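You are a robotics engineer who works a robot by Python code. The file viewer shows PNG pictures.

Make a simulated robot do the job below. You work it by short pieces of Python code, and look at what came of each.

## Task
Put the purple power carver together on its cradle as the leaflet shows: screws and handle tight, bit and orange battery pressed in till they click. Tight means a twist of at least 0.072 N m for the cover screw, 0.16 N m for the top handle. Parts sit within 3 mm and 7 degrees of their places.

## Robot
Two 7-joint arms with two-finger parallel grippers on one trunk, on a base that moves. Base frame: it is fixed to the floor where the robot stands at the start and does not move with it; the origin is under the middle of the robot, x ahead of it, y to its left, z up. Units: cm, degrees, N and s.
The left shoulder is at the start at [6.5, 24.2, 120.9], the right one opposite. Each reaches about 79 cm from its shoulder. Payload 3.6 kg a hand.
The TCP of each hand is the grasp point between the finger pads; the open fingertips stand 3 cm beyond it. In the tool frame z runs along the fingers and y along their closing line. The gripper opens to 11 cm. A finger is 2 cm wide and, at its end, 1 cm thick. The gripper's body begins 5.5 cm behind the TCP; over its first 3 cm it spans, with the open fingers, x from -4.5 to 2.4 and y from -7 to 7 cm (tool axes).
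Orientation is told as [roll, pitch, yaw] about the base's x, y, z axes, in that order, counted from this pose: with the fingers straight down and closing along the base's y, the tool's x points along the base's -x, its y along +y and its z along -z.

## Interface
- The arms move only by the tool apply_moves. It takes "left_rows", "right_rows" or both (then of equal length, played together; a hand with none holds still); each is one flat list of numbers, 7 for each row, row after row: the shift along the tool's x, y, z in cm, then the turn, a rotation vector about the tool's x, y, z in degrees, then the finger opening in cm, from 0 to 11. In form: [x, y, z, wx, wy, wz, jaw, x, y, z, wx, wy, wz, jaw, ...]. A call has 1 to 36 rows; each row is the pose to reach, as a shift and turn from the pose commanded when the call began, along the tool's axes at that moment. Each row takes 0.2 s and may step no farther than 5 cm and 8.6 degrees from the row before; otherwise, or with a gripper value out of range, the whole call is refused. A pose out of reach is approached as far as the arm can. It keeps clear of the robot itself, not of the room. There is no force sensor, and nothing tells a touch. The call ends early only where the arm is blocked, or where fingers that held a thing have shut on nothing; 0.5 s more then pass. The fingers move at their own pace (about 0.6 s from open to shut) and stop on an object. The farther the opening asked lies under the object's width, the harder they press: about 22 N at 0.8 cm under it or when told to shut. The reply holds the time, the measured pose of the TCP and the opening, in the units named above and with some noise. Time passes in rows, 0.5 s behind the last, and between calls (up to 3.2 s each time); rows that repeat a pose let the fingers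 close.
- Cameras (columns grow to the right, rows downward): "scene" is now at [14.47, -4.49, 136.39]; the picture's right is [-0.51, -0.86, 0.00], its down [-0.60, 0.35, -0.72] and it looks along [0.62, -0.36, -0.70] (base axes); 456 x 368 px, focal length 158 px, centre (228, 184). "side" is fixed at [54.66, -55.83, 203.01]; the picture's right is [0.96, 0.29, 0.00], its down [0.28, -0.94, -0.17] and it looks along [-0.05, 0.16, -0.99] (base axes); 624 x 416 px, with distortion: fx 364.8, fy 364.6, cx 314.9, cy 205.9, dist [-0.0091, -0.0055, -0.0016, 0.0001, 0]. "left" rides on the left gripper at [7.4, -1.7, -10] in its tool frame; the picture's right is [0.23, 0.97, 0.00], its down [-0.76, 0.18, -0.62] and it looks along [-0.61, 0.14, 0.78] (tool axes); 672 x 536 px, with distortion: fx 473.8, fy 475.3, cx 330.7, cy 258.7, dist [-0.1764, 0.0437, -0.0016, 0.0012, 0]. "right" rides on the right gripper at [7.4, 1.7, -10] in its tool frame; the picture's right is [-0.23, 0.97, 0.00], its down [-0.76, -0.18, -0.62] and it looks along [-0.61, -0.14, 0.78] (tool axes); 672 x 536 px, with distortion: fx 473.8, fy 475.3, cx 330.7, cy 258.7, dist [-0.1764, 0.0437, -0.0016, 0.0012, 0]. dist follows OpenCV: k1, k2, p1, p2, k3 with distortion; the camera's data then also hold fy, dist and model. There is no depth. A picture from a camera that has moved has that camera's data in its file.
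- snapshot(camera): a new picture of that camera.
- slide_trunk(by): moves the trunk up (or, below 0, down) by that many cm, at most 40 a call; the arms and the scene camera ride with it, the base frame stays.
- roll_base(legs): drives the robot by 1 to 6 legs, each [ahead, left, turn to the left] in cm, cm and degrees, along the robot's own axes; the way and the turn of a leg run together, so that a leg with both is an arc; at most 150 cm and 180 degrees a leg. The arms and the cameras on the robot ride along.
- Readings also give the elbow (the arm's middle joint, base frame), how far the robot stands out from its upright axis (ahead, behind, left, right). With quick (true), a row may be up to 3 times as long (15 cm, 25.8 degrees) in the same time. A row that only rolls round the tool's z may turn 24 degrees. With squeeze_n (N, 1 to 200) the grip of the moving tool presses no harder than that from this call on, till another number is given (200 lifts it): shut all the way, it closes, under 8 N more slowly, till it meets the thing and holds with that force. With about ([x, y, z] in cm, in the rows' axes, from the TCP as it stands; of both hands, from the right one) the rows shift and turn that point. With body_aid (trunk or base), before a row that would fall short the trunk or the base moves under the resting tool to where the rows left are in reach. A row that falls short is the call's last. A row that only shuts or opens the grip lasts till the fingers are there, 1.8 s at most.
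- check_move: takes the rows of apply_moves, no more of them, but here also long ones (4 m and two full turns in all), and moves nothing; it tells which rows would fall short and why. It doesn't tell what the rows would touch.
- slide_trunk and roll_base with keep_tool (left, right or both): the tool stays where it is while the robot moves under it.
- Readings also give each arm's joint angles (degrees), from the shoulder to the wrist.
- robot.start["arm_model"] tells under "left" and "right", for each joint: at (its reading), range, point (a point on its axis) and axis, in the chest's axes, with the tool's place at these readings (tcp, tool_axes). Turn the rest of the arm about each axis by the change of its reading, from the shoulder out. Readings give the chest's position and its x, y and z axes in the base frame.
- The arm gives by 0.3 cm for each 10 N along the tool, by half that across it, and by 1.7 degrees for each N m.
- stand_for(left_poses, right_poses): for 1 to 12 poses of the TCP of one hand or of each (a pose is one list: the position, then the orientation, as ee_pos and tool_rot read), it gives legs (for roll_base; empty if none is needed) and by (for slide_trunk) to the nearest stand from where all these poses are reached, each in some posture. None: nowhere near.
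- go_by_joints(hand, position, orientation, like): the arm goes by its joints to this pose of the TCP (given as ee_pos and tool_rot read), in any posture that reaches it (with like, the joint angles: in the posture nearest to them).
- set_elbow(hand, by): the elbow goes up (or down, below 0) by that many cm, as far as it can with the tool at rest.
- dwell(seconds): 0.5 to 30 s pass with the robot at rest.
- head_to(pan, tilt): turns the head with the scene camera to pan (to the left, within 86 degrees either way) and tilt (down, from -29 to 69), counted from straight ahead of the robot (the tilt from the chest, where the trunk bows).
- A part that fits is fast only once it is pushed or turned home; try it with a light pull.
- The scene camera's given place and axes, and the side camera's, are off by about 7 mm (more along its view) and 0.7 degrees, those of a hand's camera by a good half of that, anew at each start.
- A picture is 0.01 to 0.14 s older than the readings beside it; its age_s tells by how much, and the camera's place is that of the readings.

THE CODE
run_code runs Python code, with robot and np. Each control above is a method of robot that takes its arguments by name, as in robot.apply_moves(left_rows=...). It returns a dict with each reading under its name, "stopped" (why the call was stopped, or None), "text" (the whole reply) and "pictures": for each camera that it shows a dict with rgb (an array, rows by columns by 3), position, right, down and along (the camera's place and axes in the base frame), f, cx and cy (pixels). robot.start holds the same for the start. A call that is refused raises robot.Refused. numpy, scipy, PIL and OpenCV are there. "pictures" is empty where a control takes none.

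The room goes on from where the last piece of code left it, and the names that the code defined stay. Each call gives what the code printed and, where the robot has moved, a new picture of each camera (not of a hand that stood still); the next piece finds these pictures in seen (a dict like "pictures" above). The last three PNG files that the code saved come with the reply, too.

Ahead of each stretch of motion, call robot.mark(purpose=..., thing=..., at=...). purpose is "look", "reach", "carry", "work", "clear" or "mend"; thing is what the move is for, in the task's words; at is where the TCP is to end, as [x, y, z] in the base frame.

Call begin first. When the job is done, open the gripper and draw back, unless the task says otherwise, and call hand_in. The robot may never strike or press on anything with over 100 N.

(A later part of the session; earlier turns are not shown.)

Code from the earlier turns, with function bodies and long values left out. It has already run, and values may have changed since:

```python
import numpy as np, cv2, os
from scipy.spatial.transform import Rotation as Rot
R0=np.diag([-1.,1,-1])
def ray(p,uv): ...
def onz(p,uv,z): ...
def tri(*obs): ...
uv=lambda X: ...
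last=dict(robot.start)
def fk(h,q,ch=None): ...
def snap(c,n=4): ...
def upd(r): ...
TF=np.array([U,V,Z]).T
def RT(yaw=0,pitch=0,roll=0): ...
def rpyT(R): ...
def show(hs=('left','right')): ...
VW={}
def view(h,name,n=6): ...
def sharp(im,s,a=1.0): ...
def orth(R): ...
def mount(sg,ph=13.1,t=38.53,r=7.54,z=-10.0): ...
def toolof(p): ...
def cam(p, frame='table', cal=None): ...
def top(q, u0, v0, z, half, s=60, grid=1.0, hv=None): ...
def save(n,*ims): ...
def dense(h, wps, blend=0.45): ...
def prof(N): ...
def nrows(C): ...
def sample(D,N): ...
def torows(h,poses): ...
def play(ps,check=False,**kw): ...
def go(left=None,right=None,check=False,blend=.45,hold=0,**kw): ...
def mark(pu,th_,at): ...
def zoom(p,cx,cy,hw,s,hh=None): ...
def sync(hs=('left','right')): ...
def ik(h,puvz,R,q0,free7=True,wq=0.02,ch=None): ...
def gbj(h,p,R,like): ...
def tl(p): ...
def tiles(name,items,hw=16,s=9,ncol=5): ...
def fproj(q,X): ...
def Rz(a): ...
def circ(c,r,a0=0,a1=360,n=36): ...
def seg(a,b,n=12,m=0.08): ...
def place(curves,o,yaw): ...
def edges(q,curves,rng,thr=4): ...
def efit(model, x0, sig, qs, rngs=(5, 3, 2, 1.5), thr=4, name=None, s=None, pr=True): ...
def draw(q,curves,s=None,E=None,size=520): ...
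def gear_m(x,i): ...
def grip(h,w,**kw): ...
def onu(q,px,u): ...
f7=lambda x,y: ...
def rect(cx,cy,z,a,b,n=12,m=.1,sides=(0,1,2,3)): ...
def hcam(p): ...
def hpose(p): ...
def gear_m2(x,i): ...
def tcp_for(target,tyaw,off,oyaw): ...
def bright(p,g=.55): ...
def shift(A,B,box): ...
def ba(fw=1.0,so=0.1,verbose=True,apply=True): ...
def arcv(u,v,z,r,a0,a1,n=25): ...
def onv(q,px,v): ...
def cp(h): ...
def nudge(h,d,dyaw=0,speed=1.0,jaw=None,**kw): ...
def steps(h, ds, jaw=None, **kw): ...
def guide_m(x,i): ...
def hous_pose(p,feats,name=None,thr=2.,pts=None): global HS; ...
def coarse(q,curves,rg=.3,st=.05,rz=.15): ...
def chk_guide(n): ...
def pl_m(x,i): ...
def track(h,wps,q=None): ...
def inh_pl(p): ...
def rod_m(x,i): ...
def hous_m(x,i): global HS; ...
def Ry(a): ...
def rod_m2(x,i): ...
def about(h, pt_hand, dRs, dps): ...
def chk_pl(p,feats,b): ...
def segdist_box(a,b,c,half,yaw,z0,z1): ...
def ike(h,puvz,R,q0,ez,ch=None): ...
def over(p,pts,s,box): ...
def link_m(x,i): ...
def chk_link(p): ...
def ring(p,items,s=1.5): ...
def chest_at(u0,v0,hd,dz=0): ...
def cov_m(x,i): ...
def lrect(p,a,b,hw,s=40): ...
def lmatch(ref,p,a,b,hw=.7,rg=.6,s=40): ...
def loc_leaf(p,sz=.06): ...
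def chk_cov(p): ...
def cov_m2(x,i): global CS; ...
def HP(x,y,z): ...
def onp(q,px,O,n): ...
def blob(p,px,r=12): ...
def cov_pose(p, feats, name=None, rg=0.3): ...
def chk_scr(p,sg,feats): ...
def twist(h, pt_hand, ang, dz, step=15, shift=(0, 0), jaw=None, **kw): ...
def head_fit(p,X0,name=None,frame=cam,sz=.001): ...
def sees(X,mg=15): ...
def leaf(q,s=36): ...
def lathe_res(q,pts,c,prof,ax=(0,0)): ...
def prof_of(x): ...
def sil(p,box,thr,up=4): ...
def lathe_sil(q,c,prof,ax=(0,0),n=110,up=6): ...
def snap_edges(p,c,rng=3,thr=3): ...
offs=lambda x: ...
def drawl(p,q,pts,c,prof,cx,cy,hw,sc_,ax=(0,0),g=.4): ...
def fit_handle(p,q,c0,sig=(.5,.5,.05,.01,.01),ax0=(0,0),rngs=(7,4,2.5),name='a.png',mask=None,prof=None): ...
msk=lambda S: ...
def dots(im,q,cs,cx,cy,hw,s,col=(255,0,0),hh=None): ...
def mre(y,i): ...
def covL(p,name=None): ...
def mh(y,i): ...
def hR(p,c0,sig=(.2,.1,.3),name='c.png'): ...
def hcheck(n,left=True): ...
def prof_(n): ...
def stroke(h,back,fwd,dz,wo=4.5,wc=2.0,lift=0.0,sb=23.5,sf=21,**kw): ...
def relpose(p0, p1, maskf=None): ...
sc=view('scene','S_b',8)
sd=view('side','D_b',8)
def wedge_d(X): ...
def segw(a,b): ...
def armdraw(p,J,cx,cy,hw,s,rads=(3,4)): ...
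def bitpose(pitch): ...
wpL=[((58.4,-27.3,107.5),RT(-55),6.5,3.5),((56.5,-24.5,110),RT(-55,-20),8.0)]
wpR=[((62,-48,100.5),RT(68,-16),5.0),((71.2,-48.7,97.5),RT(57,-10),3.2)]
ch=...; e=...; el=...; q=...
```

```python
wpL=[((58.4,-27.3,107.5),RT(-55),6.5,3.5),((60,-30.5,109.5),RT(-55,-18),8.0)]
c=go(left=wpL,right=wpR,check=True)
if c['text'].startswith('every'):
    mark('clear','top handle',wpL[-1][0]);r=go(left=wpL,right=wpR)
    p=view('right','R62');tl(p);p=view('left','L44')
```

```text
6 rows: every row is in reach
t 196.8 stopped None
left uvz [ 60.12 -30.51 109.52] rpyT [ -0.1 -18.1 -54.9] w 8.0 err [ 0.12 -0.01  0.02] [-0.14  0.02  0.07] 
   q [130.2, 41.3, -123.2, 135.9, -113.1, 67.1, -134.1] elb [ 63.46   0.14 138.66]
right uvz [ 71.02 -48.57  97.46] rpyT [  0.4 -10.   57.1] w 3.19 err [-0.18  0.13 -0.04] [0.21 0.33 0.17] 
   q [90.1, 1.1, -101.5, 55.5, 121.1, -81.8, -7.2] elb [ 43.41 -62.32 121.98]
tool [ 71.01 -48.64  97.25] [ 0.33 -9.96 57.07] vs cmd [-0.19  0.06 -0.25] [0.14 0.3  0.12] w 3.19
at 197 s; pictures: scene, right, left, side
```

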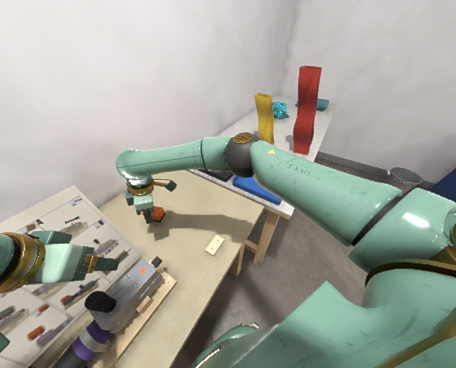

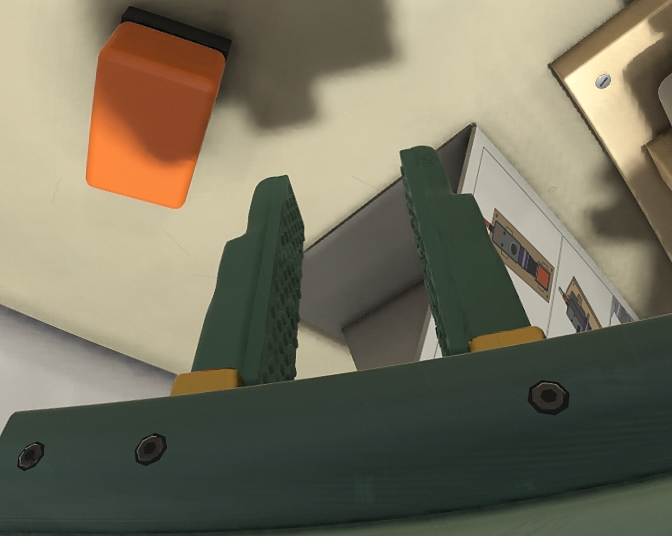

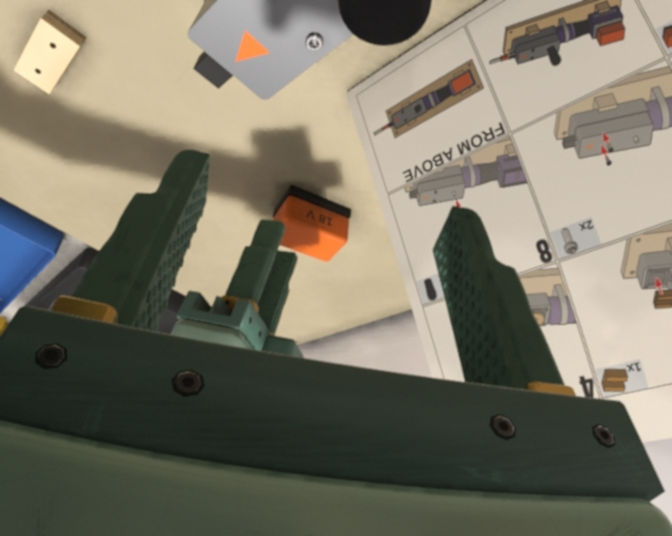

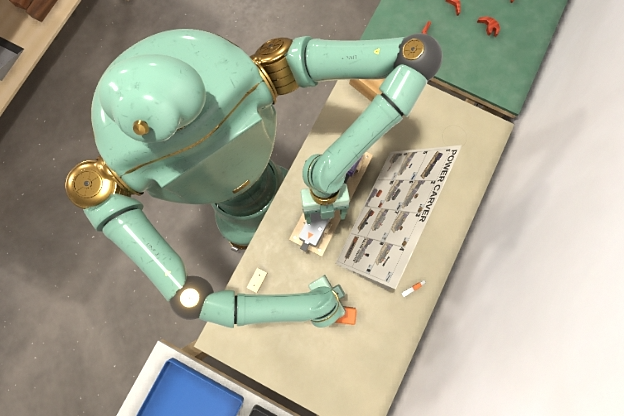

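```python
def leg_to(u,v,hd):
    x,y,h=last['robot x, y, heading'];b=uv(np.array([x,y,0]));h+=10.6;th=hd-h;c=np.array([u,v,0])-b
    k=1 if abs(th)<1e-3 else np.radians(th/2)/np.sin(np.radians(th/2));l=Rz(-h-th/2)@c*k;return [round(float(l[0]),2),round(float(l[1]),2),round(float(th),1)]
def where(): print('base',uv(np.r_[last['robot x, y, heading'][:2],0]),last['robot x, y, heading'][2]+10.6,'chest z',last['chest position'][2])
lg=leg_to(22,-38,49);print(lg)
mark('reach','bit',bitpose(-10)[0])
r=upd(robot.roll_base(legs=[lg],keep_tool='right'));print(r['stopped']);sync();show();where()
```

```text
[-0.72, -13.12, 75.6]
None
t 207.8 stopped None
left uvz [ 36.1   -1.09 109.42] rpyT [ -0.2 -17.9  20.8] w 8.0 err [-0.01  0.05 -0.07] [-0.05  0.04 -0.03] 
   q [130.2, 41.3, -123.1, 135.9, -112.9, 67.1, -134.1] elb [  6.92   9.63 138.9 ]
right uvz [ 71.07 -48.59  97.39] rpyT [  0.1 -10.2  57.1] w 3.19 err [ 0.1  -0.06  0.02] [-0.01 -0.12 -0.05] 
   q [103.2, 115.8, -118.1, 137.7, 92.4, -81.6, 40.7] elb [ 58.87 -77.48 122.66]
base [ 21.94 -38.28   0.  ] 49.300000000000004 chest z 125.6
at 208 s; pictures: scene, left, side
```

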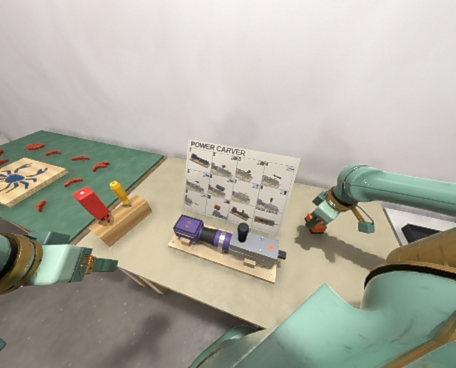

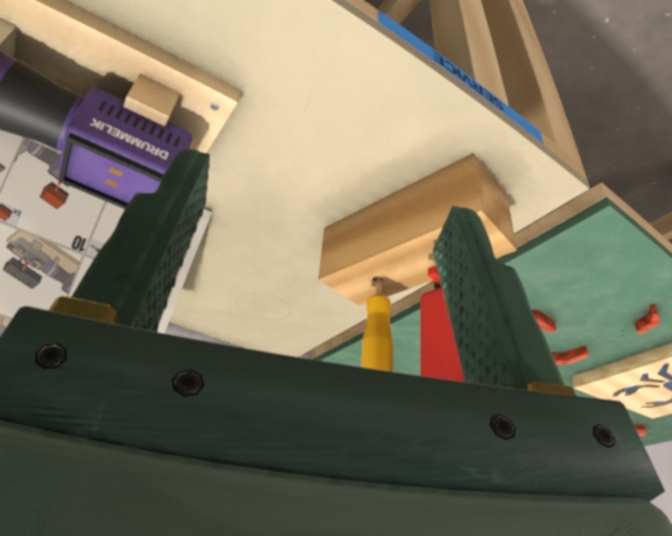

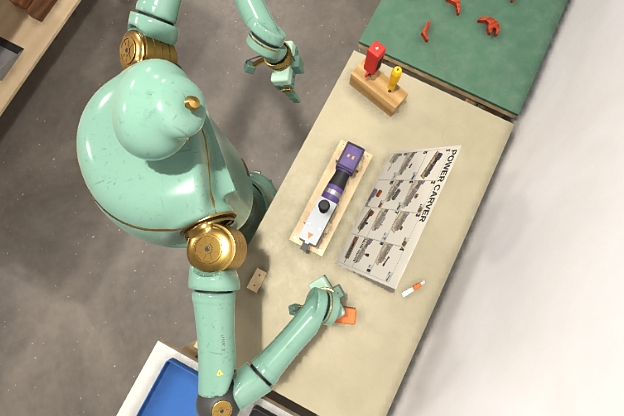

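```python
GB=np.array([(x,y,z) for x in(-2.6,0,2.6) for y in np.linspace(-5.8,5.8,7) for z in(5.5,7.7,10)]+[(4.5,y,z) for y in(-2,2) for z in(5.5,10)]+[(x,y,z) for x in(-1,1) for y in(-3,3) for z in(-3,1,5)])
def clear_path(h,wps,extra=None,q=None):
    q=np.array(last[h+'_joint angles']) if q is None else q;D=dense(h,wps)
    for p,R,j in sample(D,nrows(D['C'][-1])):
        q,e,el=ik(h,TF.T@p,R,q);J=fk(h,q)[2]@TF;H=TF.T@R@R0;P=TF.T@p
        print(np.round(P,1),'e%.1f'%e,np.round(q).astype(int).tolist(),'elb z %.0f body %.1f cam %.1f wrist %.1f forearm %.1f maxu %.1f'%(el[2],wedge_d(GB@H.T+P).min(),wedge_d(H@[-8.3,1.9,11.2]+P)[0]-2.2,wedge_d(J[5])[0]-4.5,segw(J[4],J[5])-3.3,(GB@H.T+P)[:,0].max()),'' if extra is None else 'load %.1f'%wedge_d(extra@H.T+P).min())
PB,RB=bitpose(-10);print(PB)
wpR=[((87,-49.5,96),RB,3.2),((94.8,-43,93.5),RB,3.2,4.0),(PB+[0,0,3.2],RB,3.0,3.2)]
clear_path('right',wpR+[(PB,RB,3.0,1.5)]);go(right=wpR+[(PB,RB,3.0,1.5)],check=True)
sc=view('scene','S_c',6);q=cam(sc);print(fproj(q,[[83.9,-39.8,110.1],[69.03,-39.81,84.42],[83.9,2.2,110.1]]));save('a.png',zoom(sc,290,200,60,7))
```

```text
[ 95.22 -34.99  87.33]
[ 72.5 -48.6  97.2] e0.0 [104, 114, -118, 135, 94, -81, 39] elb z 123 body 7.0 cam 19.7 wrist 14.2 forearm 15.4 maxu 78.2 
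[ 75.7 -48.8  97. ] e0.0 [105, 112, -118, 128, 96, -80, 34] elb z 123 body 6.2 cam 18.0 wrist 12.1 forearm 13.3 maxu 81.5 
[ 80.  -49.1  96.6] e0.0 [105, 107, -118, 118, 100, -78, 27] elb z 123 body 5.3 cam 16.3 wrist 9.9 forearm 11.1 maxu 85.8 
[ 84.3 -49.2  96.2] e0.0 [106, 102, -118, 108, 103, -75, 20] elb z 123 body 4.9 cam 15.1 wrist 8.6 forearm 9.8 maxu 90.1 
[ 88.2 -48.1  95.5] e0.0 [105, 95, -120, 97, 107, -71, 15] elb z 124 body 3.8 cam 13.6 wrist 7.4 forearm 8.6 maxu 93.9 
[ 91.2 -46.   94.7] e0.0 [103, 87, -121, 88, 111, -67, 11] elb z 125 body 2.2 cam 11.5 wrist 6.3 forearm 7.5 maxu 96.9 
[ 93.7 -43.4  93.7] e0.0 [101, 79, -122, 79, 116, -63, 7] elb z 125 body 2.6 cam 8.9 wrist 5.7 forearm 6.9 maxu 99.4 
[ 94.8 -40.6  92.6] e0.0 [98, 72, -122, 73, 119, -61, 5] elb z 124 body 1.9 cam 6.4 wrist 5.0 forearm 5.9 maxu 100.6 
[ 95.1 -37.8  91.6] e0.0 [96, 67, -123, 69, 120, -59, 6] elb z 124 body 1.8 cam 3.7 wrist 4.4 forearm 4.4 maxu 100.8 
[ 95.2 -35.3  90.2] e0.0 [93, 62, -123, 65, 122, -57, 5] elb z 123 body 1.7 cam 1.4 wrist 4.3 forearm 3.0 maxu 100.9 
[ 95.2 -35.   88.9] e0.0 [91, 60, -123, 63, 123, -55, 4] elb z 123 body 1.6 cam 1.1 wrist 4.1 forearm 2.4 maxu 101.0 
[ 95.2 -35.   87.8] e0.0 [90, 59, -123, 61, 124, -53, 2] elb z 122 body 1.4 cam 1.0 wrist 3.9 forearm 2.1 maxu 101.0 
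[ 95.2 -35.   87.3] e0.0 [89, 59, -124, 61, 125, -53, 1] elb z 122 body 1.3 cam 0.9 wrist 3.9 forearm 2.0 maxu 101.0 
13 rows: every row is in reach
[[298.26 157.17]
 [277.07 233.45]
 [187.82 137.76]]
at 208 s; pictures: scene, side, a.png
```

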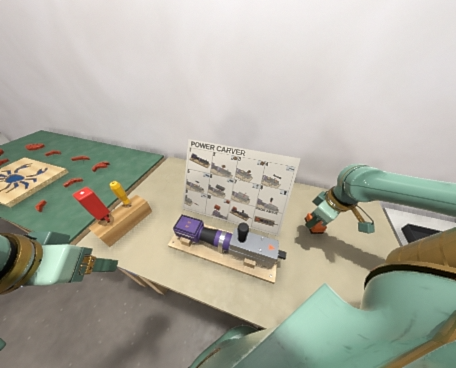

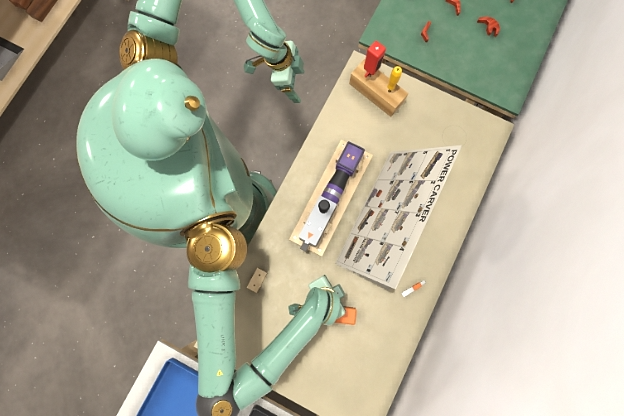

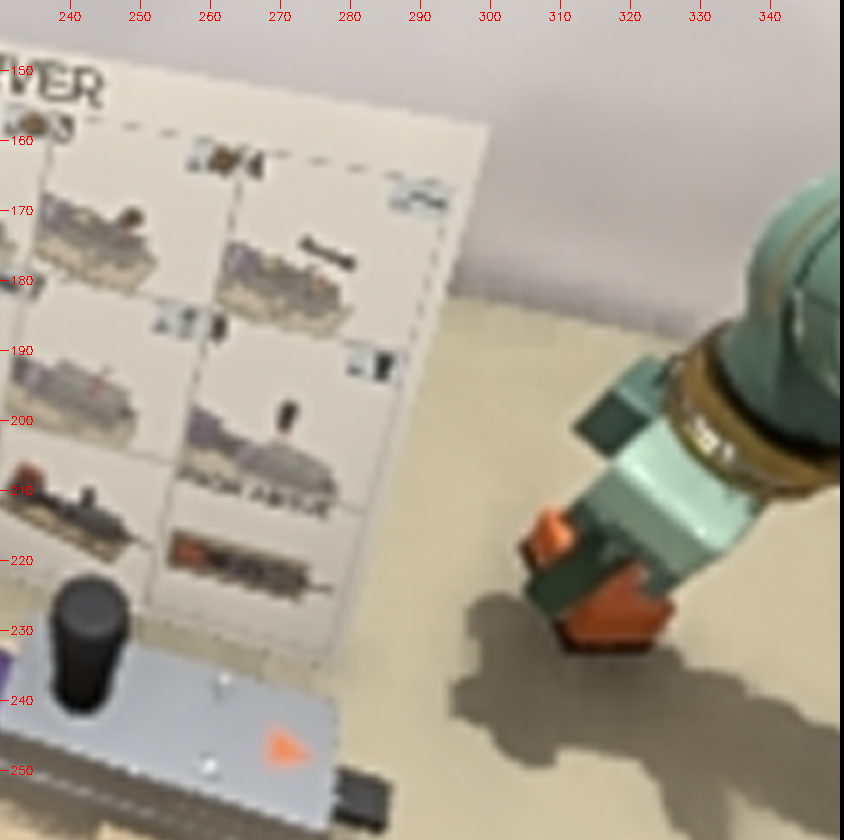

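```python
t,H=hpose(VW['R61']);q=cam(VW['S_b']);o,d=ray(q,(205,202.7));o1,d1=(o-t)@H,d@H
t,H=hpose(VW['R62']);sd=view('side','D_c',6);q2=cam(sd)
print(fproj(q2,t+H@[-8.3,1.9,11.2]),fproj(cam(sc),t+H@[-8.3,1.9,11.2]))
c=np.array([-8.3,1.9,11.2]);print('closest to ray',o1+d1*((c-o1)@d1),'dist',(c-o1)@d1)
im=zoom(sd,300,310,25,14);dots(im,q2,[circ(t+H@c,2.2)],300,310,25,14)
im2=zoom(sc,365,225,20,17);n=cam(sc);dots(im2,n,[t+H@c+2.2*np.array([np.cos(a)*n['right']+np.sin(a)*n['down'] for a in np.linspace(0,6.28,30)])],365,225,20,17)
save('a.png',im,im2)
for pt in(0,-5,-10,-13,-16):
    P,R=bitpose(pt);H=TF.T@R@R0;q_,e,el=ik('right',P,R,[89,59,-124,61,125,-53,1]);J=fk('right',q_)[2]@TF
    print(pt,'body %.1f cam %.1f forearm %.1f'%(wedge_d(GB@H.T+P).min(),wedge_d(H@c+P)[0]-2.2,segw(J[4],J[5])-3.3))
```

```text
[294.61 308.41] [362.96 225.28]
closest to ray [-8.57  2.5  10.9 ] dist 43.57586013670606
0 body 2.1 cam 1.1 forearm 1.0
-5 body 1.7 cam 0.8 forearm 1.5
-10 body 1.3 cam 0.9 forearm 2.0
-13 body 1.1 cam 1.2 forearm 2.2
-16 body 0.8 cam 1.6 forearm 2.4
at 208 s; pictures: a.png
```

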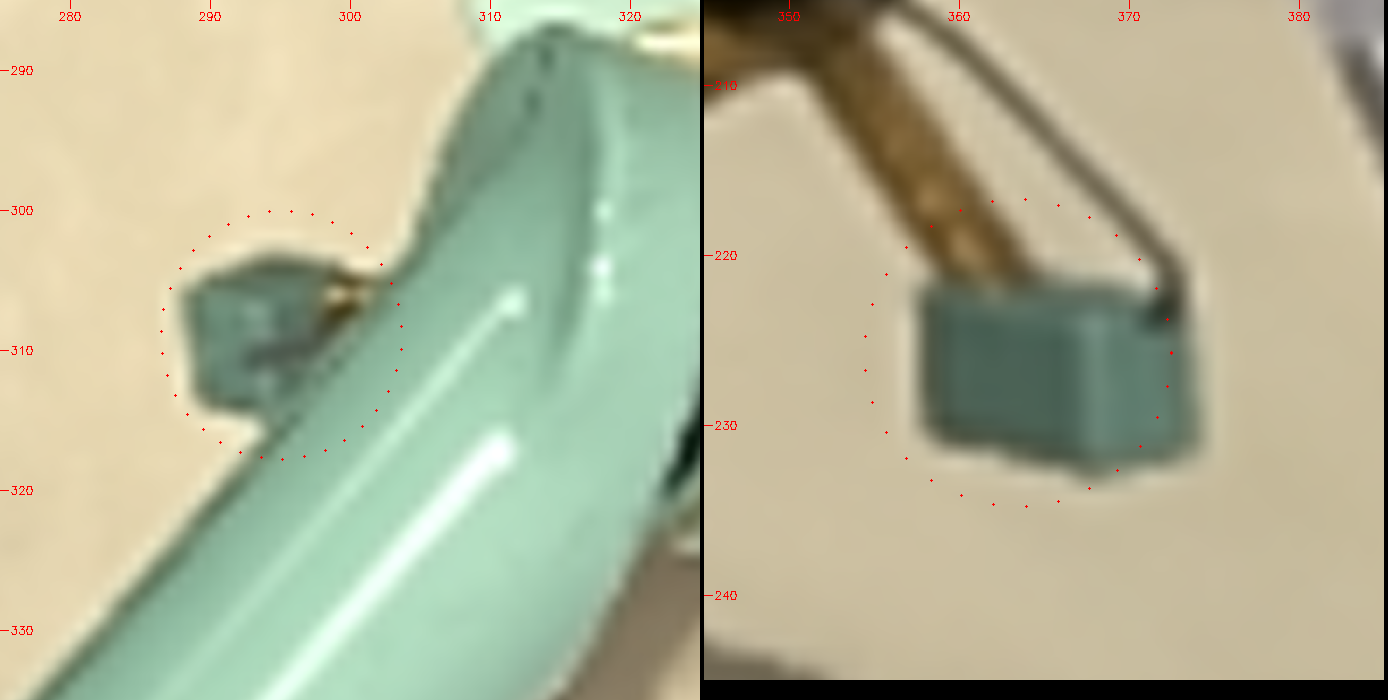

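```python
wpR=[((87,-49.5,96),RB,3.2),((95.2,-43,93.5),RB,3.2,4.0),(PB+[0.15,-.1,3.0],RB,3.0,2.8)]
r=go(right=wpR)
p=view('right','R63');tl(p);sd=view('side','D_d',6);sc=view('scene','S_d',6)
J=fk('right',np.array(last['right_joint angles']))[2]@TF;print('forearm clearance',segw(J[4],J[5])-3.3)
save('a.png',zoom(p,350,130,125,4));save('b.png',zoom(sd,400,305,50,8),zoom(sc,305,165,40,10))
```

```text
t 210.4 stopped None
right uvz [ 95.56 -35.15  90.42] rpyT [ -0.1 -10.   57.3] w 2.87 err [ 0.19 -0.07  0.09] [-0.05 -0.08  0.28] 
   q [92.1, 62.3, -120.3, 64.9, 121.4, -58.2, 5.6] elb [ 74.82 -54.85 122.88]
tool [ 95.52 -35.21  90.45] [ -0.06 -10.06  57.21] vs cmd [ 0.16 -0.12  0.12] [ 0.02 -0.09  0.2 ] w 2.87
forearm clearance 3.0746525814879275
at 210 s; pictures: scene, right, side, a.png, b.png
```

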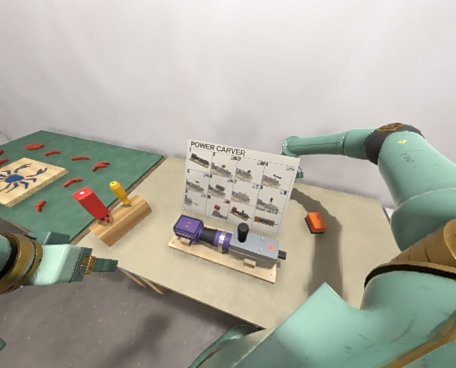

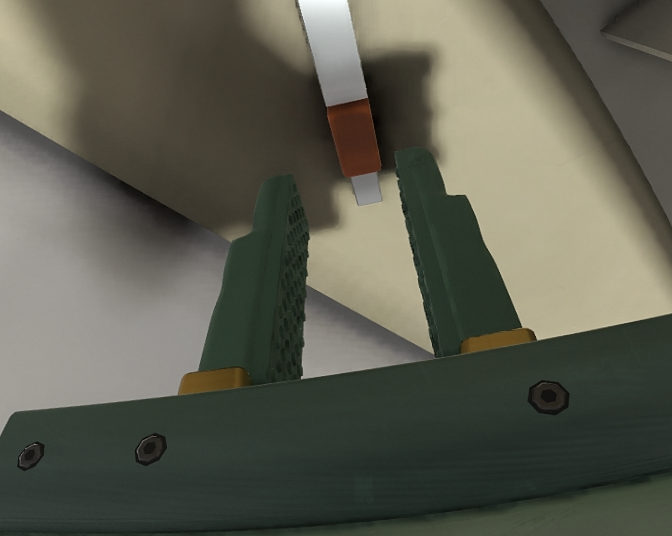

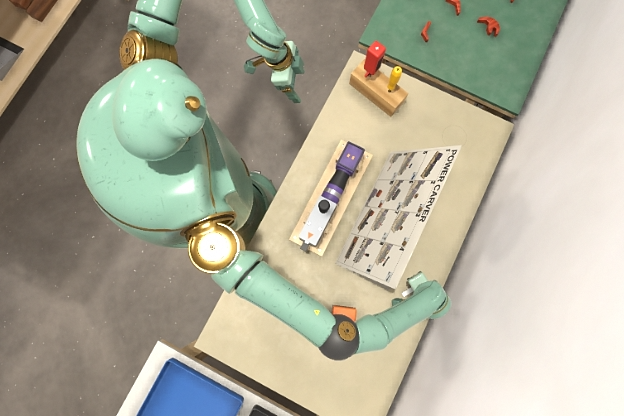

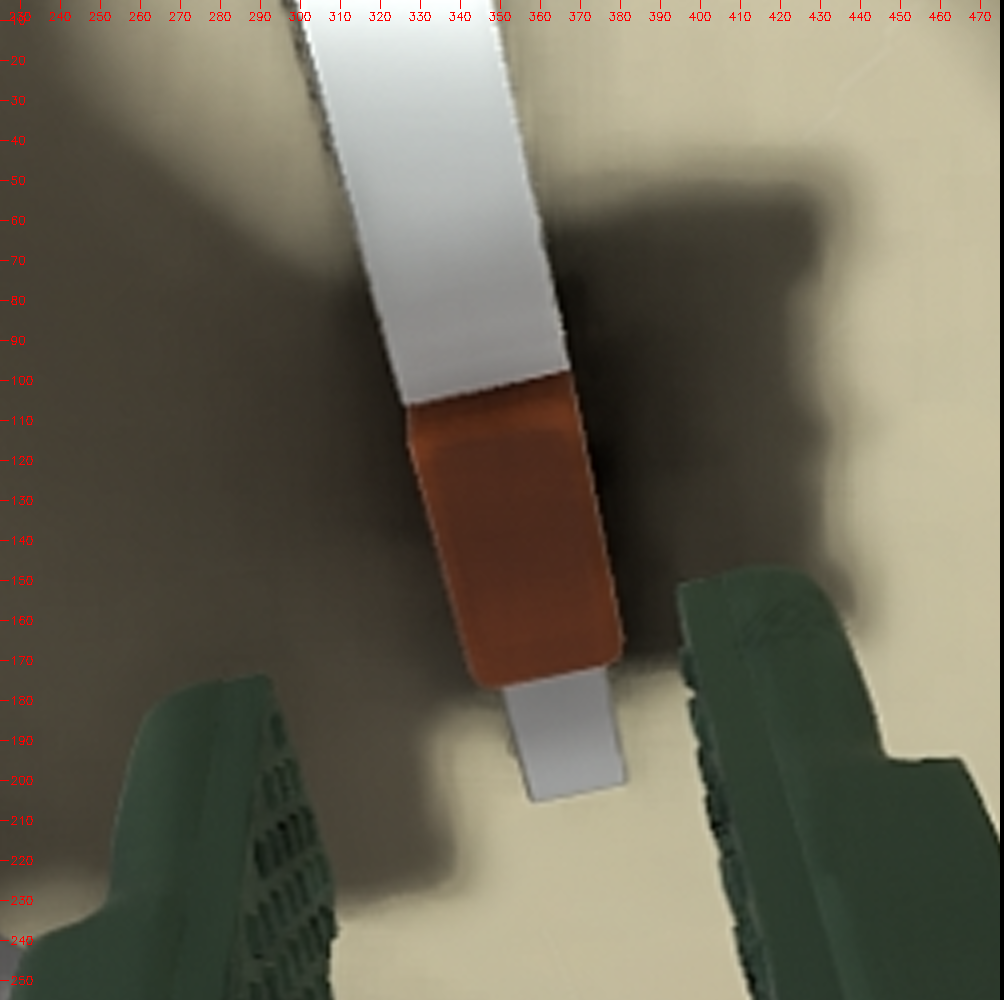

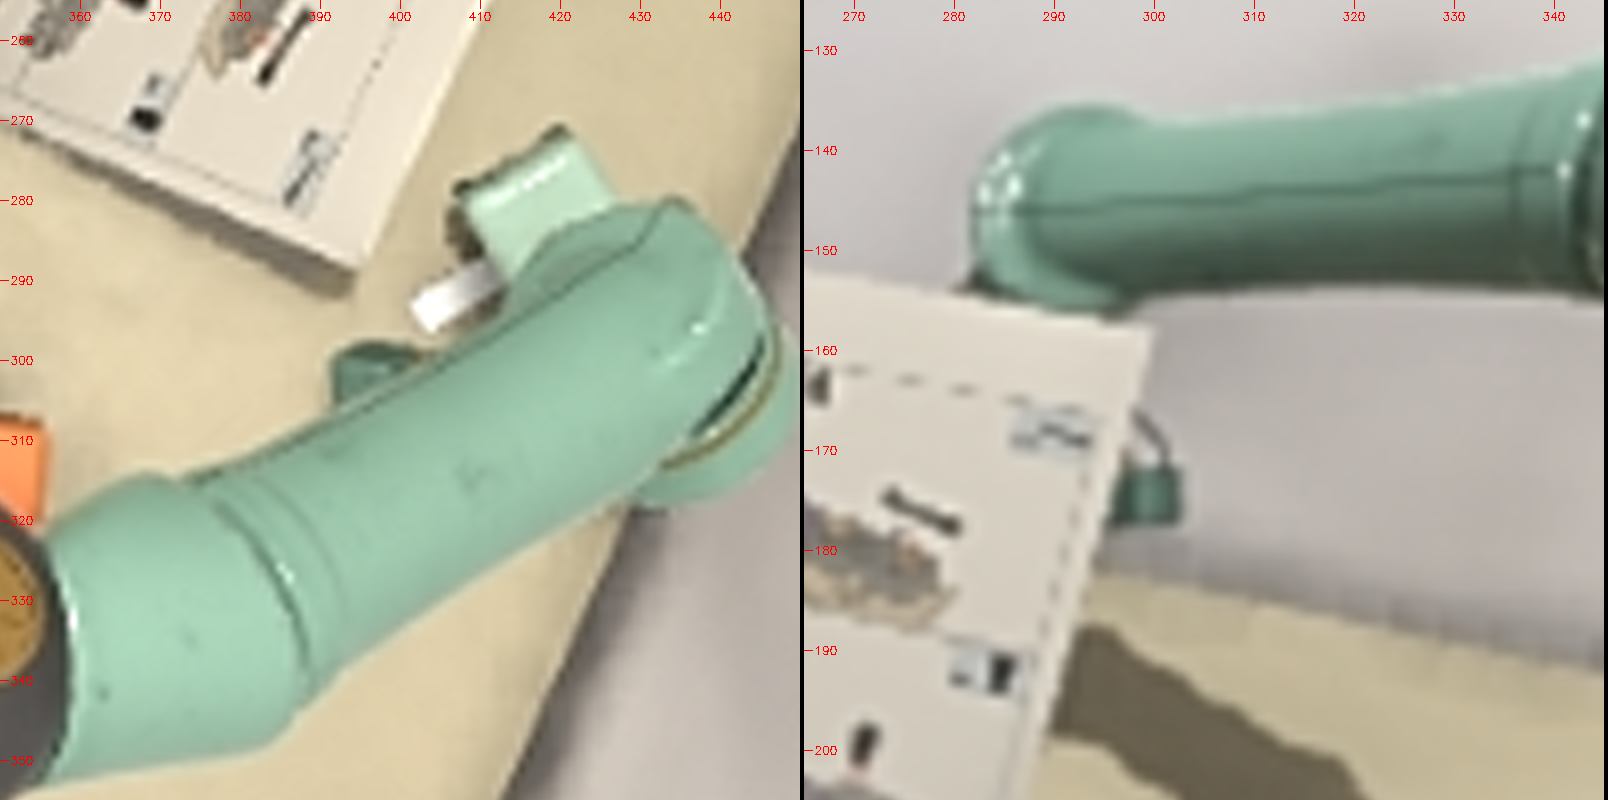

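```python
BN=['Ls','ws','ts','Lb','wb','hb','rc','wl','tl','Ll']
BD0=np.array([1.7,.45,.2,2.6,.6,.5,.15,.65,.1,4.0])
def bit_curves(D,camb,feats):
    Ls,ws,ts,Lb,wb,hb,rc,wl,tl_,Ll=D;F={}
    F['shL']=seg((.45,ws,ts),(Ls,ws,ts),10);F['shR']=seg((.45,-ws,ts),(Ls,-ws,ts),10);F['tip']=seg((Ls,-ws,ts),(Ls,ws,ts),12,.12)
    F['shL0']=seg((.45,ws,ts),(.9,ws,ts),4);F['shR0']=seg((.45,-ws,ts),(1.,-ws,ts),4);F['shRb']=seg((.45,-ws,-ts),(1.2,-ws,-ts),4)
    F['blL']=seg((-Lb-2.6,wl,tl_),(-Lb-.1,wl,tl_),16);F['blR']=seg((-Lb-2.6,-wl,tl_),(-Lb-.1,-wl,tl_),16);F['blE']=seg((-Lb-Ll,-wl,tl_),(-Lb-Ll,wl,tl_),8)
    F['root']=seg((-Lb,-.42,tl_),(-Lb,.42,tl_),10)
    # silhouettes of the rounded top edges
    def tang(c2,cam2,sgn):
        d=c2-cam2;d/=np.linalg.norm(d);n=np.array([-d[1],d[0]]);n*=np.sign(n[0])*sgn;return c2+rc*n
    a=tang(np.array([-rc,hb-rc]),camb[[0,2]],1);F['bF']=seg((a[0],-.4,a[1]),(a[0],.4,a[1]),10)
    for k,s in(('bL',1),('bR',-1)):
        a=tang(np.array([s*(wb-rc),(hb-rc)*(1 if s*camb[1]<wb else -1)]),camb[[1,2]],s);F[k]=seg((-Lb+.3,a[0],a[1]),(-.3,a[0],a[1]),12)
    return [F[k] for k in feats.split()]
def bit_place(D,pose,q,feats):
    Rb=Rz(pose[3])@Rot.from_rotvec([0,np.radians(pose[4]),0]).as_matrix();o=np.array(pose[:3])
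    return [c@Rb.T+o for c in bit_curves(D,(q['position']-o)@Rb,feats)]
q63=cam(bright(VW['R63'],.7));q23=cam(bright({k:v for k,v in VW['R23'].items() if k!='off'},.8));q21=cam(bright({k:v for k,v in VW['R21'].items() if k!='off'},.8))
print(onz(q63,(347,101.5),84.6),onz(q63,(369.5,202.5),84.7),onz(q63,(363,174),84.95),onz(q63,(325,5),84.6))
o=onz(q63,(363,174),84.95)
FE=['shL shR tip blL blR root bF bL bR','shL0 shR0 blL blR blE root bF bL','blL blR blE root']
def mb(y,i): return bit_place(y[5:15],y[:5]+np.r_[[np.zeros(3),y[15:18],y[18:21]][i],0,0],[q63,q23,q21][i],FE[i])
y0=np.r_[o[0],o[1],84.5,57,0,BD0,np.zeros(6)]
y0[15:18]=coarse(q23,mb(y0,1),rz=0.001);y0[18:21]=coarse(q21,mb(y0,2),rz=.001);print(y0[15:])
yb=efit(mb,y0,[.3,.3,.03,2,2, .3,.1,.03,.3,.1,.05,.05,.1,.03,.3, .12,.12,.12,.2,.2,.2],[q63,q23,q21],rngs=(5,3,2,1.5),thr=2,name='a.png',s=4)
print(dict(zip(BN,yb[5:15].round(3))))
```

```text
[ 94.8  -35.63  84.6 ] [ 97.23 -31.9   84.7 ] [ 96.33 -33.27  84.95] [ 93.04 -38.32  84.6 ]
[-0.1 -0.1 -0.  -0.2 -0.3 -0. ]
fit [96.355, -33.252, 84.505, 57.388, -2.211, 1.618, 0.504, 0.202, 2.756, 0.717, 0.493, 0.123, 0.703, 0.105, 4.002, -0.016, 0.04, 0.097, -0.156, -0.309, 0.149] 
  +- [0.024, 0.033, 0.03, 0.087, 0.726, 0.041, 0.007, 0.029, 0.032, 0.006, 0.04, 0.044, 0.005, 0.029, 0.047, 0.023, 0.082, 0.073, 0.11, 0.101, 0.124] med px 0.23 n 256
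{'Ls': np.float64(1.618), 'ws': np.float64(0.504), 'ts': np.float64(0.202), 'Lb': np.float64(2.756), 'wb': np.float64(0.717), 'hb': np.float64(0.493), 'rc': np.float64(0.123), 'wl': np.float64(0.703), 'tl': np.float64(0.105), 'Ll': np.float64(4.002)}
at 210 s; pictures: a.png
```

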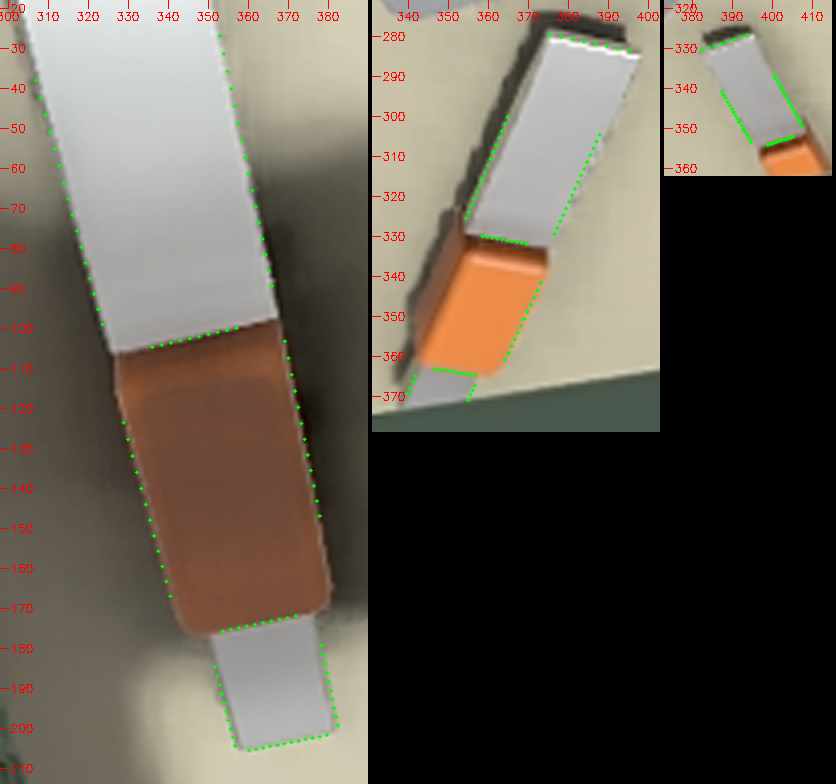

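```python
r=steps('right',[(-.12,.05,-.9,.1,2.7),(-.22,.09,-2.0,.15,2.5),(-.24,.1,-2.8,.15),(-.24,.1,-3.13,.15)])
p=view('right','R64');tl(p);q64=cam(bright(p,.7))
FE=['shL shR tip blL blR root bF bL bR','shL0 shR0 blL blR blE root bF bL','shL shR tip blL blR root bF bL bR']
def mb(y,i): return bit_place(y[5:15],y[:5]+np.r_[[np.zeros(3),y[15:18],y[18:21]][i],0,0],[q63,q23,q64][i],FE[i])
y0=yb.copy();y0[18:]=0;y0[2]=84.5;y0[18:21]=coarse(q64,mb(y0,2),rz=.001)
yb2=efit(mb,y0,[.3,.3,.03,2,2, .3,.1,.03,.3,.1,.05,.05,.1,.03,.3, .12,.12,.12,.2,.2,.2],[q63,q23,q64],rngs=(3,2,1.5),thr=2,name='a.png',s=4)
t,H=hpose(p);print('bit origin in hand',(yb2[:3]+yb2[18:]-t)@H,'tip z',(t+H@[-1,0,-3])[2]-yb2[20])
```

```text
t 211.4 stopped None
right uvz [ 95.08 -35.11  87.24] rpyT [ -0.1 -10.   57.3] w 2.49 err [-0.05 -0.12  0.04] [-0.05 -0.08  0.13] 
   q [86.7, 59.9, -119.0, 61.5, 121.7, -54.0, 2.9] elb [ 74.95 -53.57 121.38]
tool [ 95.22 -35.07  87.23] [-0.07 -9.96 57.21] vs cmd [ 0.1  -0.09  0.03] [-0.08 -0.04  0.04] w 2.49
fit [96.347, -33.258, 84.498, 57.447, -1.363, 1.648, 0.505, 0.199, 2.765, 0.716, 0.494, 0.101, 0.71, 0.104, 4.028, -0.016, 0.012, 0.105, 0.031, -0.025, -0.041] 
  +- [0.022, 0.031, 0.03, 0.07, 0.649, 0.038, 0.004, 0.028, 0.028, 0.005, 0.036, 0.042, 0.005, 0.028, 0.045, 0.023, 0.085, 0.073, 0.021, 0.026, 0.036] med px 0.21 n 316
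bit origin in hand [ 1.62  0.   -3.1 ] tip z 84.145543317218
at 211 s; pictures: scene, right, side, a.png
```

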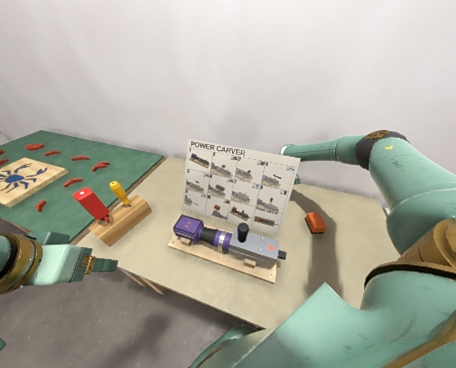

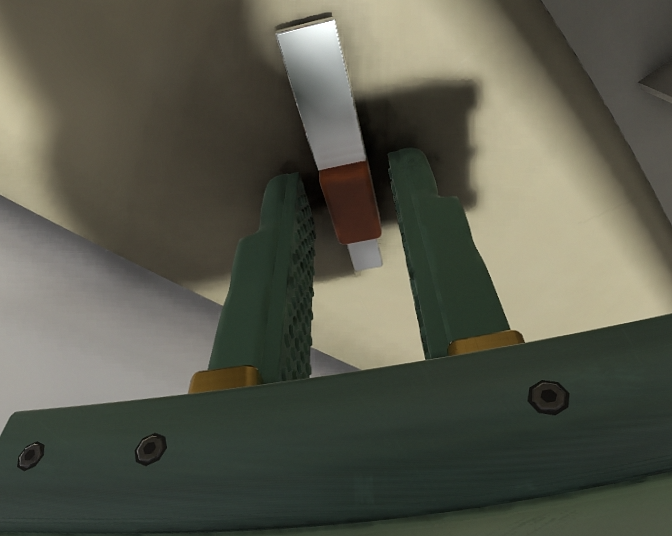

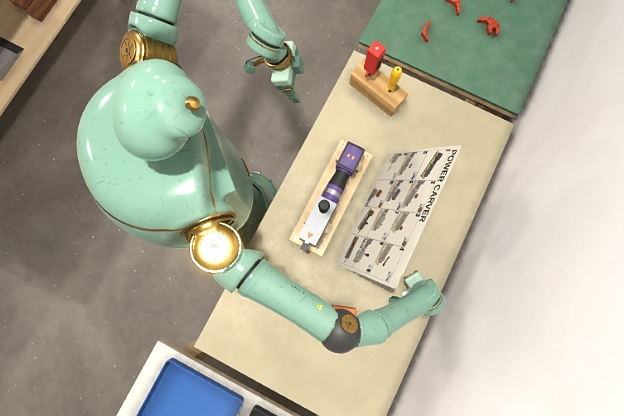

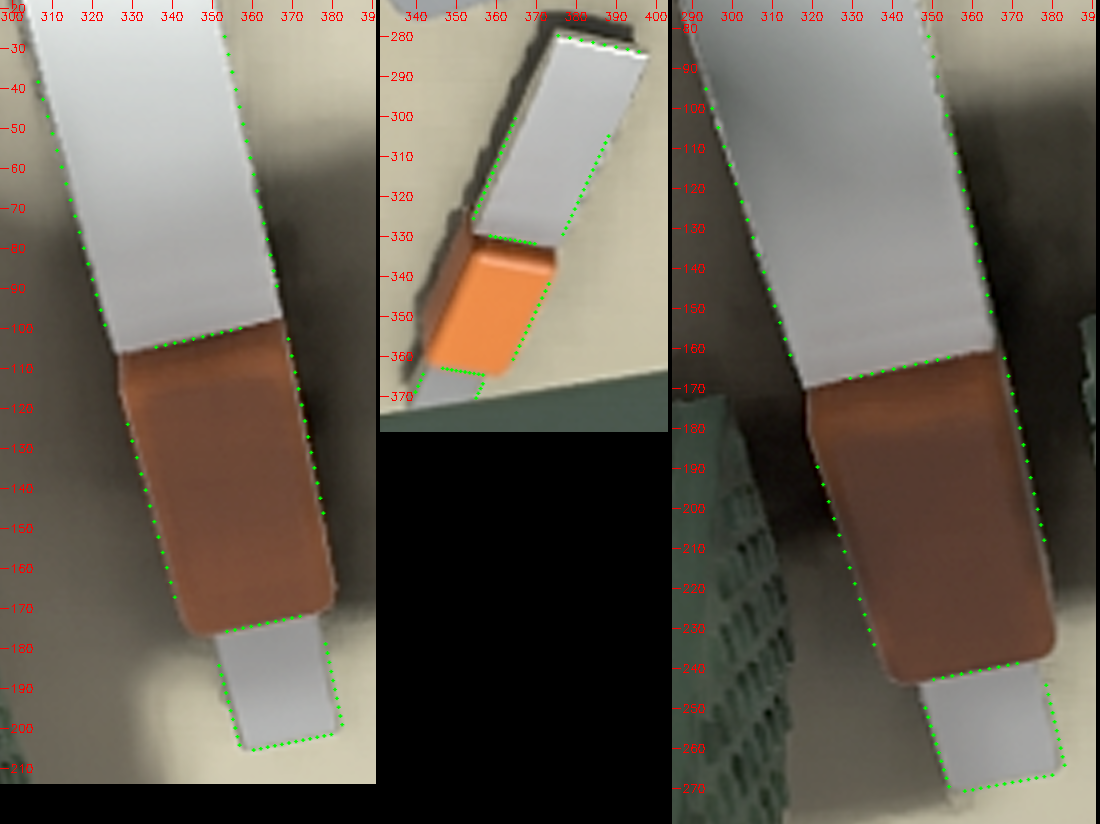

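```python
r=grip('right',0.0)
p=view('right','R65');tl(p)
save('a.png',zoom(bright(VW['R64'],.7),340,150,70,4,135),zoom(bright(p,.7),340,150,70,4,135))
BL=np.array([(-5.1,y,-1.9) for y in(-.7,.7)]+[(3.2,y,-3.4) for y in(-.7,.7)])
wpR=[(cp('right')+[.25,-.5,4.5],None,None,2.5),((95.2,-44,95),None,None,4.0),((87,-50.5,97.5),RT(66,-10),None),((73,-49,98),RT(85,-10),None)]
clear_path('right',wpR,BL)
```

```text
t 212.0 stopped None
right uvz [ 95.11 -35.1   87.2 ] rpyT [  0.  -10.   57.3] w 1.31 err [-0.02 -0.12  0.  ] [-0.   -0.    0.15] 
   q [86.5, 59.8, -119.0, 61.3, 121.9, -54.0, 2.7] elb [ 74.85 -53.72 121.39]
tool [ 95.25 -35.07  87.18] [-0.05 -9.95 57.19] vs cmd [ 0.13 -0.08 -0.02] [-0.07 -0.02  0.03] w 1.31
[ 95.2 -35.1  88.1] e0.0 [88, 61, -119, 63, 121, -55, 4] elb z 122 body 1.4 cam 1.1 wrist 3.9 forearm 2.2 maxu 100.9 load 3.8
[ 95.3 -35.3  89.9] e0.0 [90, 63, -118, 65, 120, -58, 6] elb z 123 body 1.8 cam 1.5 wrist 4.3 forearm 2.9 maxu 101.0 load 4.2
[ 95.3 -37.   92.3] e0.0 [93, 67, -117, 69, 119, -62, 7] elb z 124 body 2.2 cam 3.1 wrist 4.8 forearm 4.4 maxu 101.1 load 4.7
[ 95.3 -40.7  93.7] e0.0 [95, 74, -116, 73, 118, -65, 6] elb z 124 body 2.4 cam 6.6 wrist 5.6 forearm 6.5 maxu 101.0 load 6.5
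[ 94.1 -44.3  95.1] e0.0 [98, 81, -115, 79, 116, -68, 6] elb z 125 body 3.6 cam 10.0 wrist 6.9 forearm 8.1 maxu 99.8 load 8.3
[ 90.9 -47.4  96.3] e0.0 [99, 91, -113, 90, 113, -72, 5] elb z 125 body 3.6 cam 13.4 wrist 8.1 forearm 9.3 maxu 96.8 load 6.5
[ 87.  -49.5  97.2] e0.0 [100, 99, -112, 100, 110, -75, 5] elb z 124 body 5.9 cam 16.0 wrist 9.5 forearm 10.7 maxu 93.0 load 6.2
[ 82.5 -50.   97.7] e0.0 [100, 106, -111, 111, 108, -77, 4] elb z 124 body 6.3 cam 17.5 wrist 10.4 forearm 11.6 maxu 88.6 load 6.4
[ 78.  -49.5  97.8] e0.0 [99, 110, -111, 121, 105, -78, 5] elb z 124 body 6.7 cam 18.4 wrist 11.5 forearm 12.7 maxu 84.0 load 5.9
[ 74.6 -49.2  97.9] e0.0 [98, 113, -111, 128, 103, -79, 5] elb z 124 body 7.0 cam 19.3 wrist 12.9 forearm 14.1 maxu 80.5 load 5.7
[ 73. -49.  98.] e0.0 [98, 114, -111, 131, 102, -79, 5] elb z 124 body 7.6 cam 19.8 wrist 13.7 forearm 14.9 maxu 78.9 load 5.7
at 212 s; pictures: scene, right, side, a.png
```

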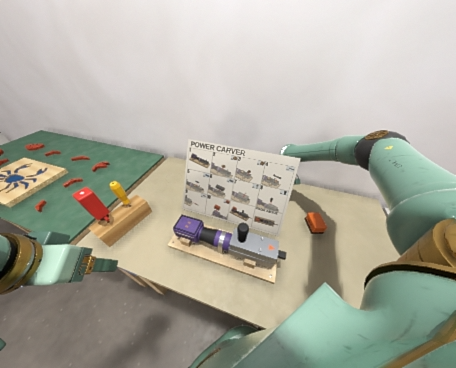

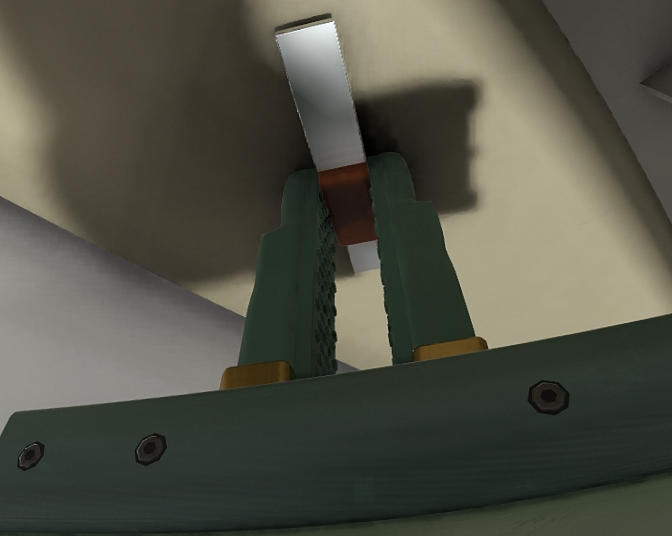

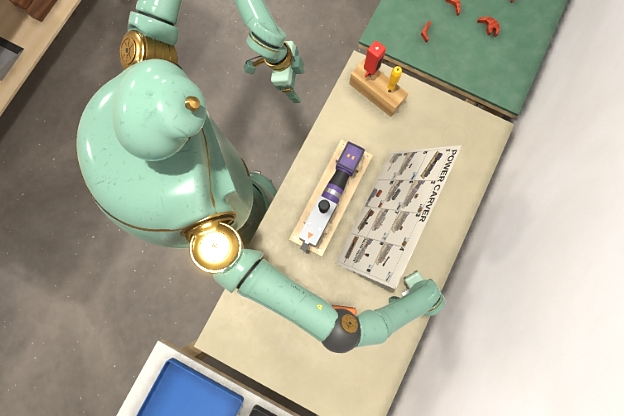

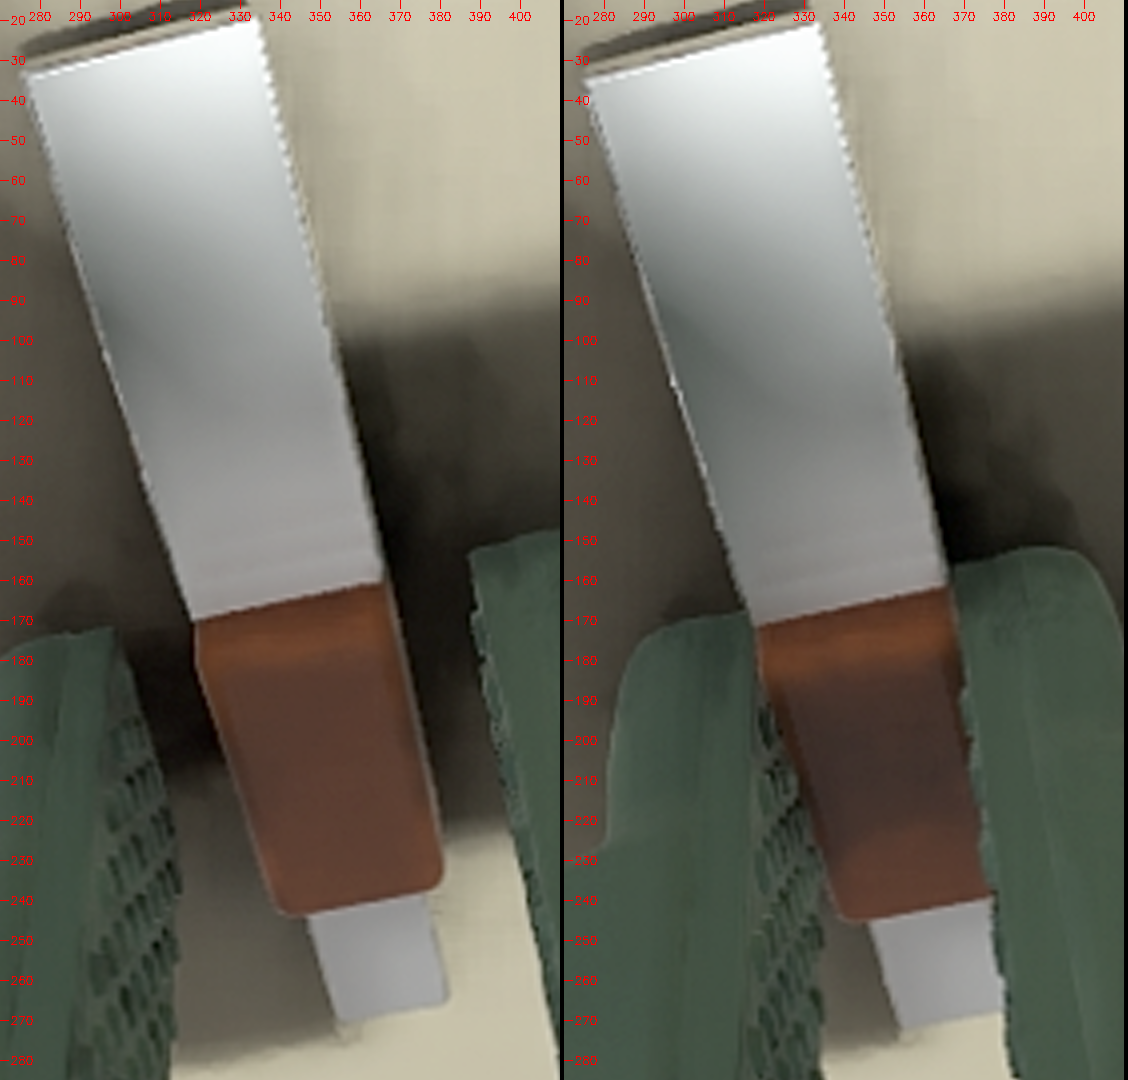

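```python
ch=chest_at(14.5,-36,36,0);out=[]
for P,R in(((58.3,-50,95.3),RT(90,-10)),((58.3,-45,95.3),RT(90,-10)),((58.3,-42.8,95.2),RT(90,-10)),((78,-52.5,89),RT(20)),((58.4,-5,97),RT(90)),((58.4,-5,103),RT(90))):
    q,e,el=ik('right',P,R,[95,70,-110,120,105,-80,0],ch=ch);print(P,np.round(q),round(e,2),np.round(el))
mark('carry','bit',(58.3,-44.9,95.2))
wpR=[(cp('right')+[.25,-.5,4.5],None,None,2.5),((95.2,-44,95),None,None,4.0),((87,-50.5,97.3),RT(72,-10),None),((72.5,-48.5,97.3),RT(101,-10),None)]
r=go(right=wpR)
p=view('right','R66');tl(p);save('a.png',zoom(bright(VW['R65'],.7),340,150,70,4,135),zoom(bright(p,.7),340,150,70,4,135))
```

```text
(58.3, -50, 95.3) [  91.   98. -113.  137.   91.  -72.    7.] 0.0 [ 50. -79. 125.]
(58.3, -45, 95.3) [  92.   87. -114.  136.   90.  -72.   18.] 0.0 [ 55. -75. 124.]
(58.3, -42.8, 95.2) [  92.   82. -113.  135.   89.  -73.   23.] 0.0 [ 57. -73. 124.]
(78, -52.5, 89) [  88.   73. -114.   85.  109.  -69.   48.] 0.0 [ 60. -69. 123.]
(58.4, -5, 97) [  91.    3. -103.   61.  120.  -91.   31.] 0.02 [ 58. -33. 123.]
(58.4, -5, 103) [  98.    4. -101.   64.  126.  -97.   35.] 0.02 [ 58. -34. 126.]
t 214.9 stopped None
right uvz [ 72.67 -48.38  97.44] rpyT [  0.1 -10.  101.1] w 1.31 err [0.17 0.12 0.14] [-0.02  0.1   0.12] 
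   q [105.2, 112.7, -117.1, 129.5, 105.1, -83.5, -10.2] elb [ 60.33 -76.68 122.55]
tool [ 72.84 -48.36  97.46] [ -0.09 -10.01 100.98] vs cmd [0.34 0.14 0.16] [ 0.02 -0.09 -0.04] w 1.31
at 215 s; pictures: scene, right, side, a.png
```

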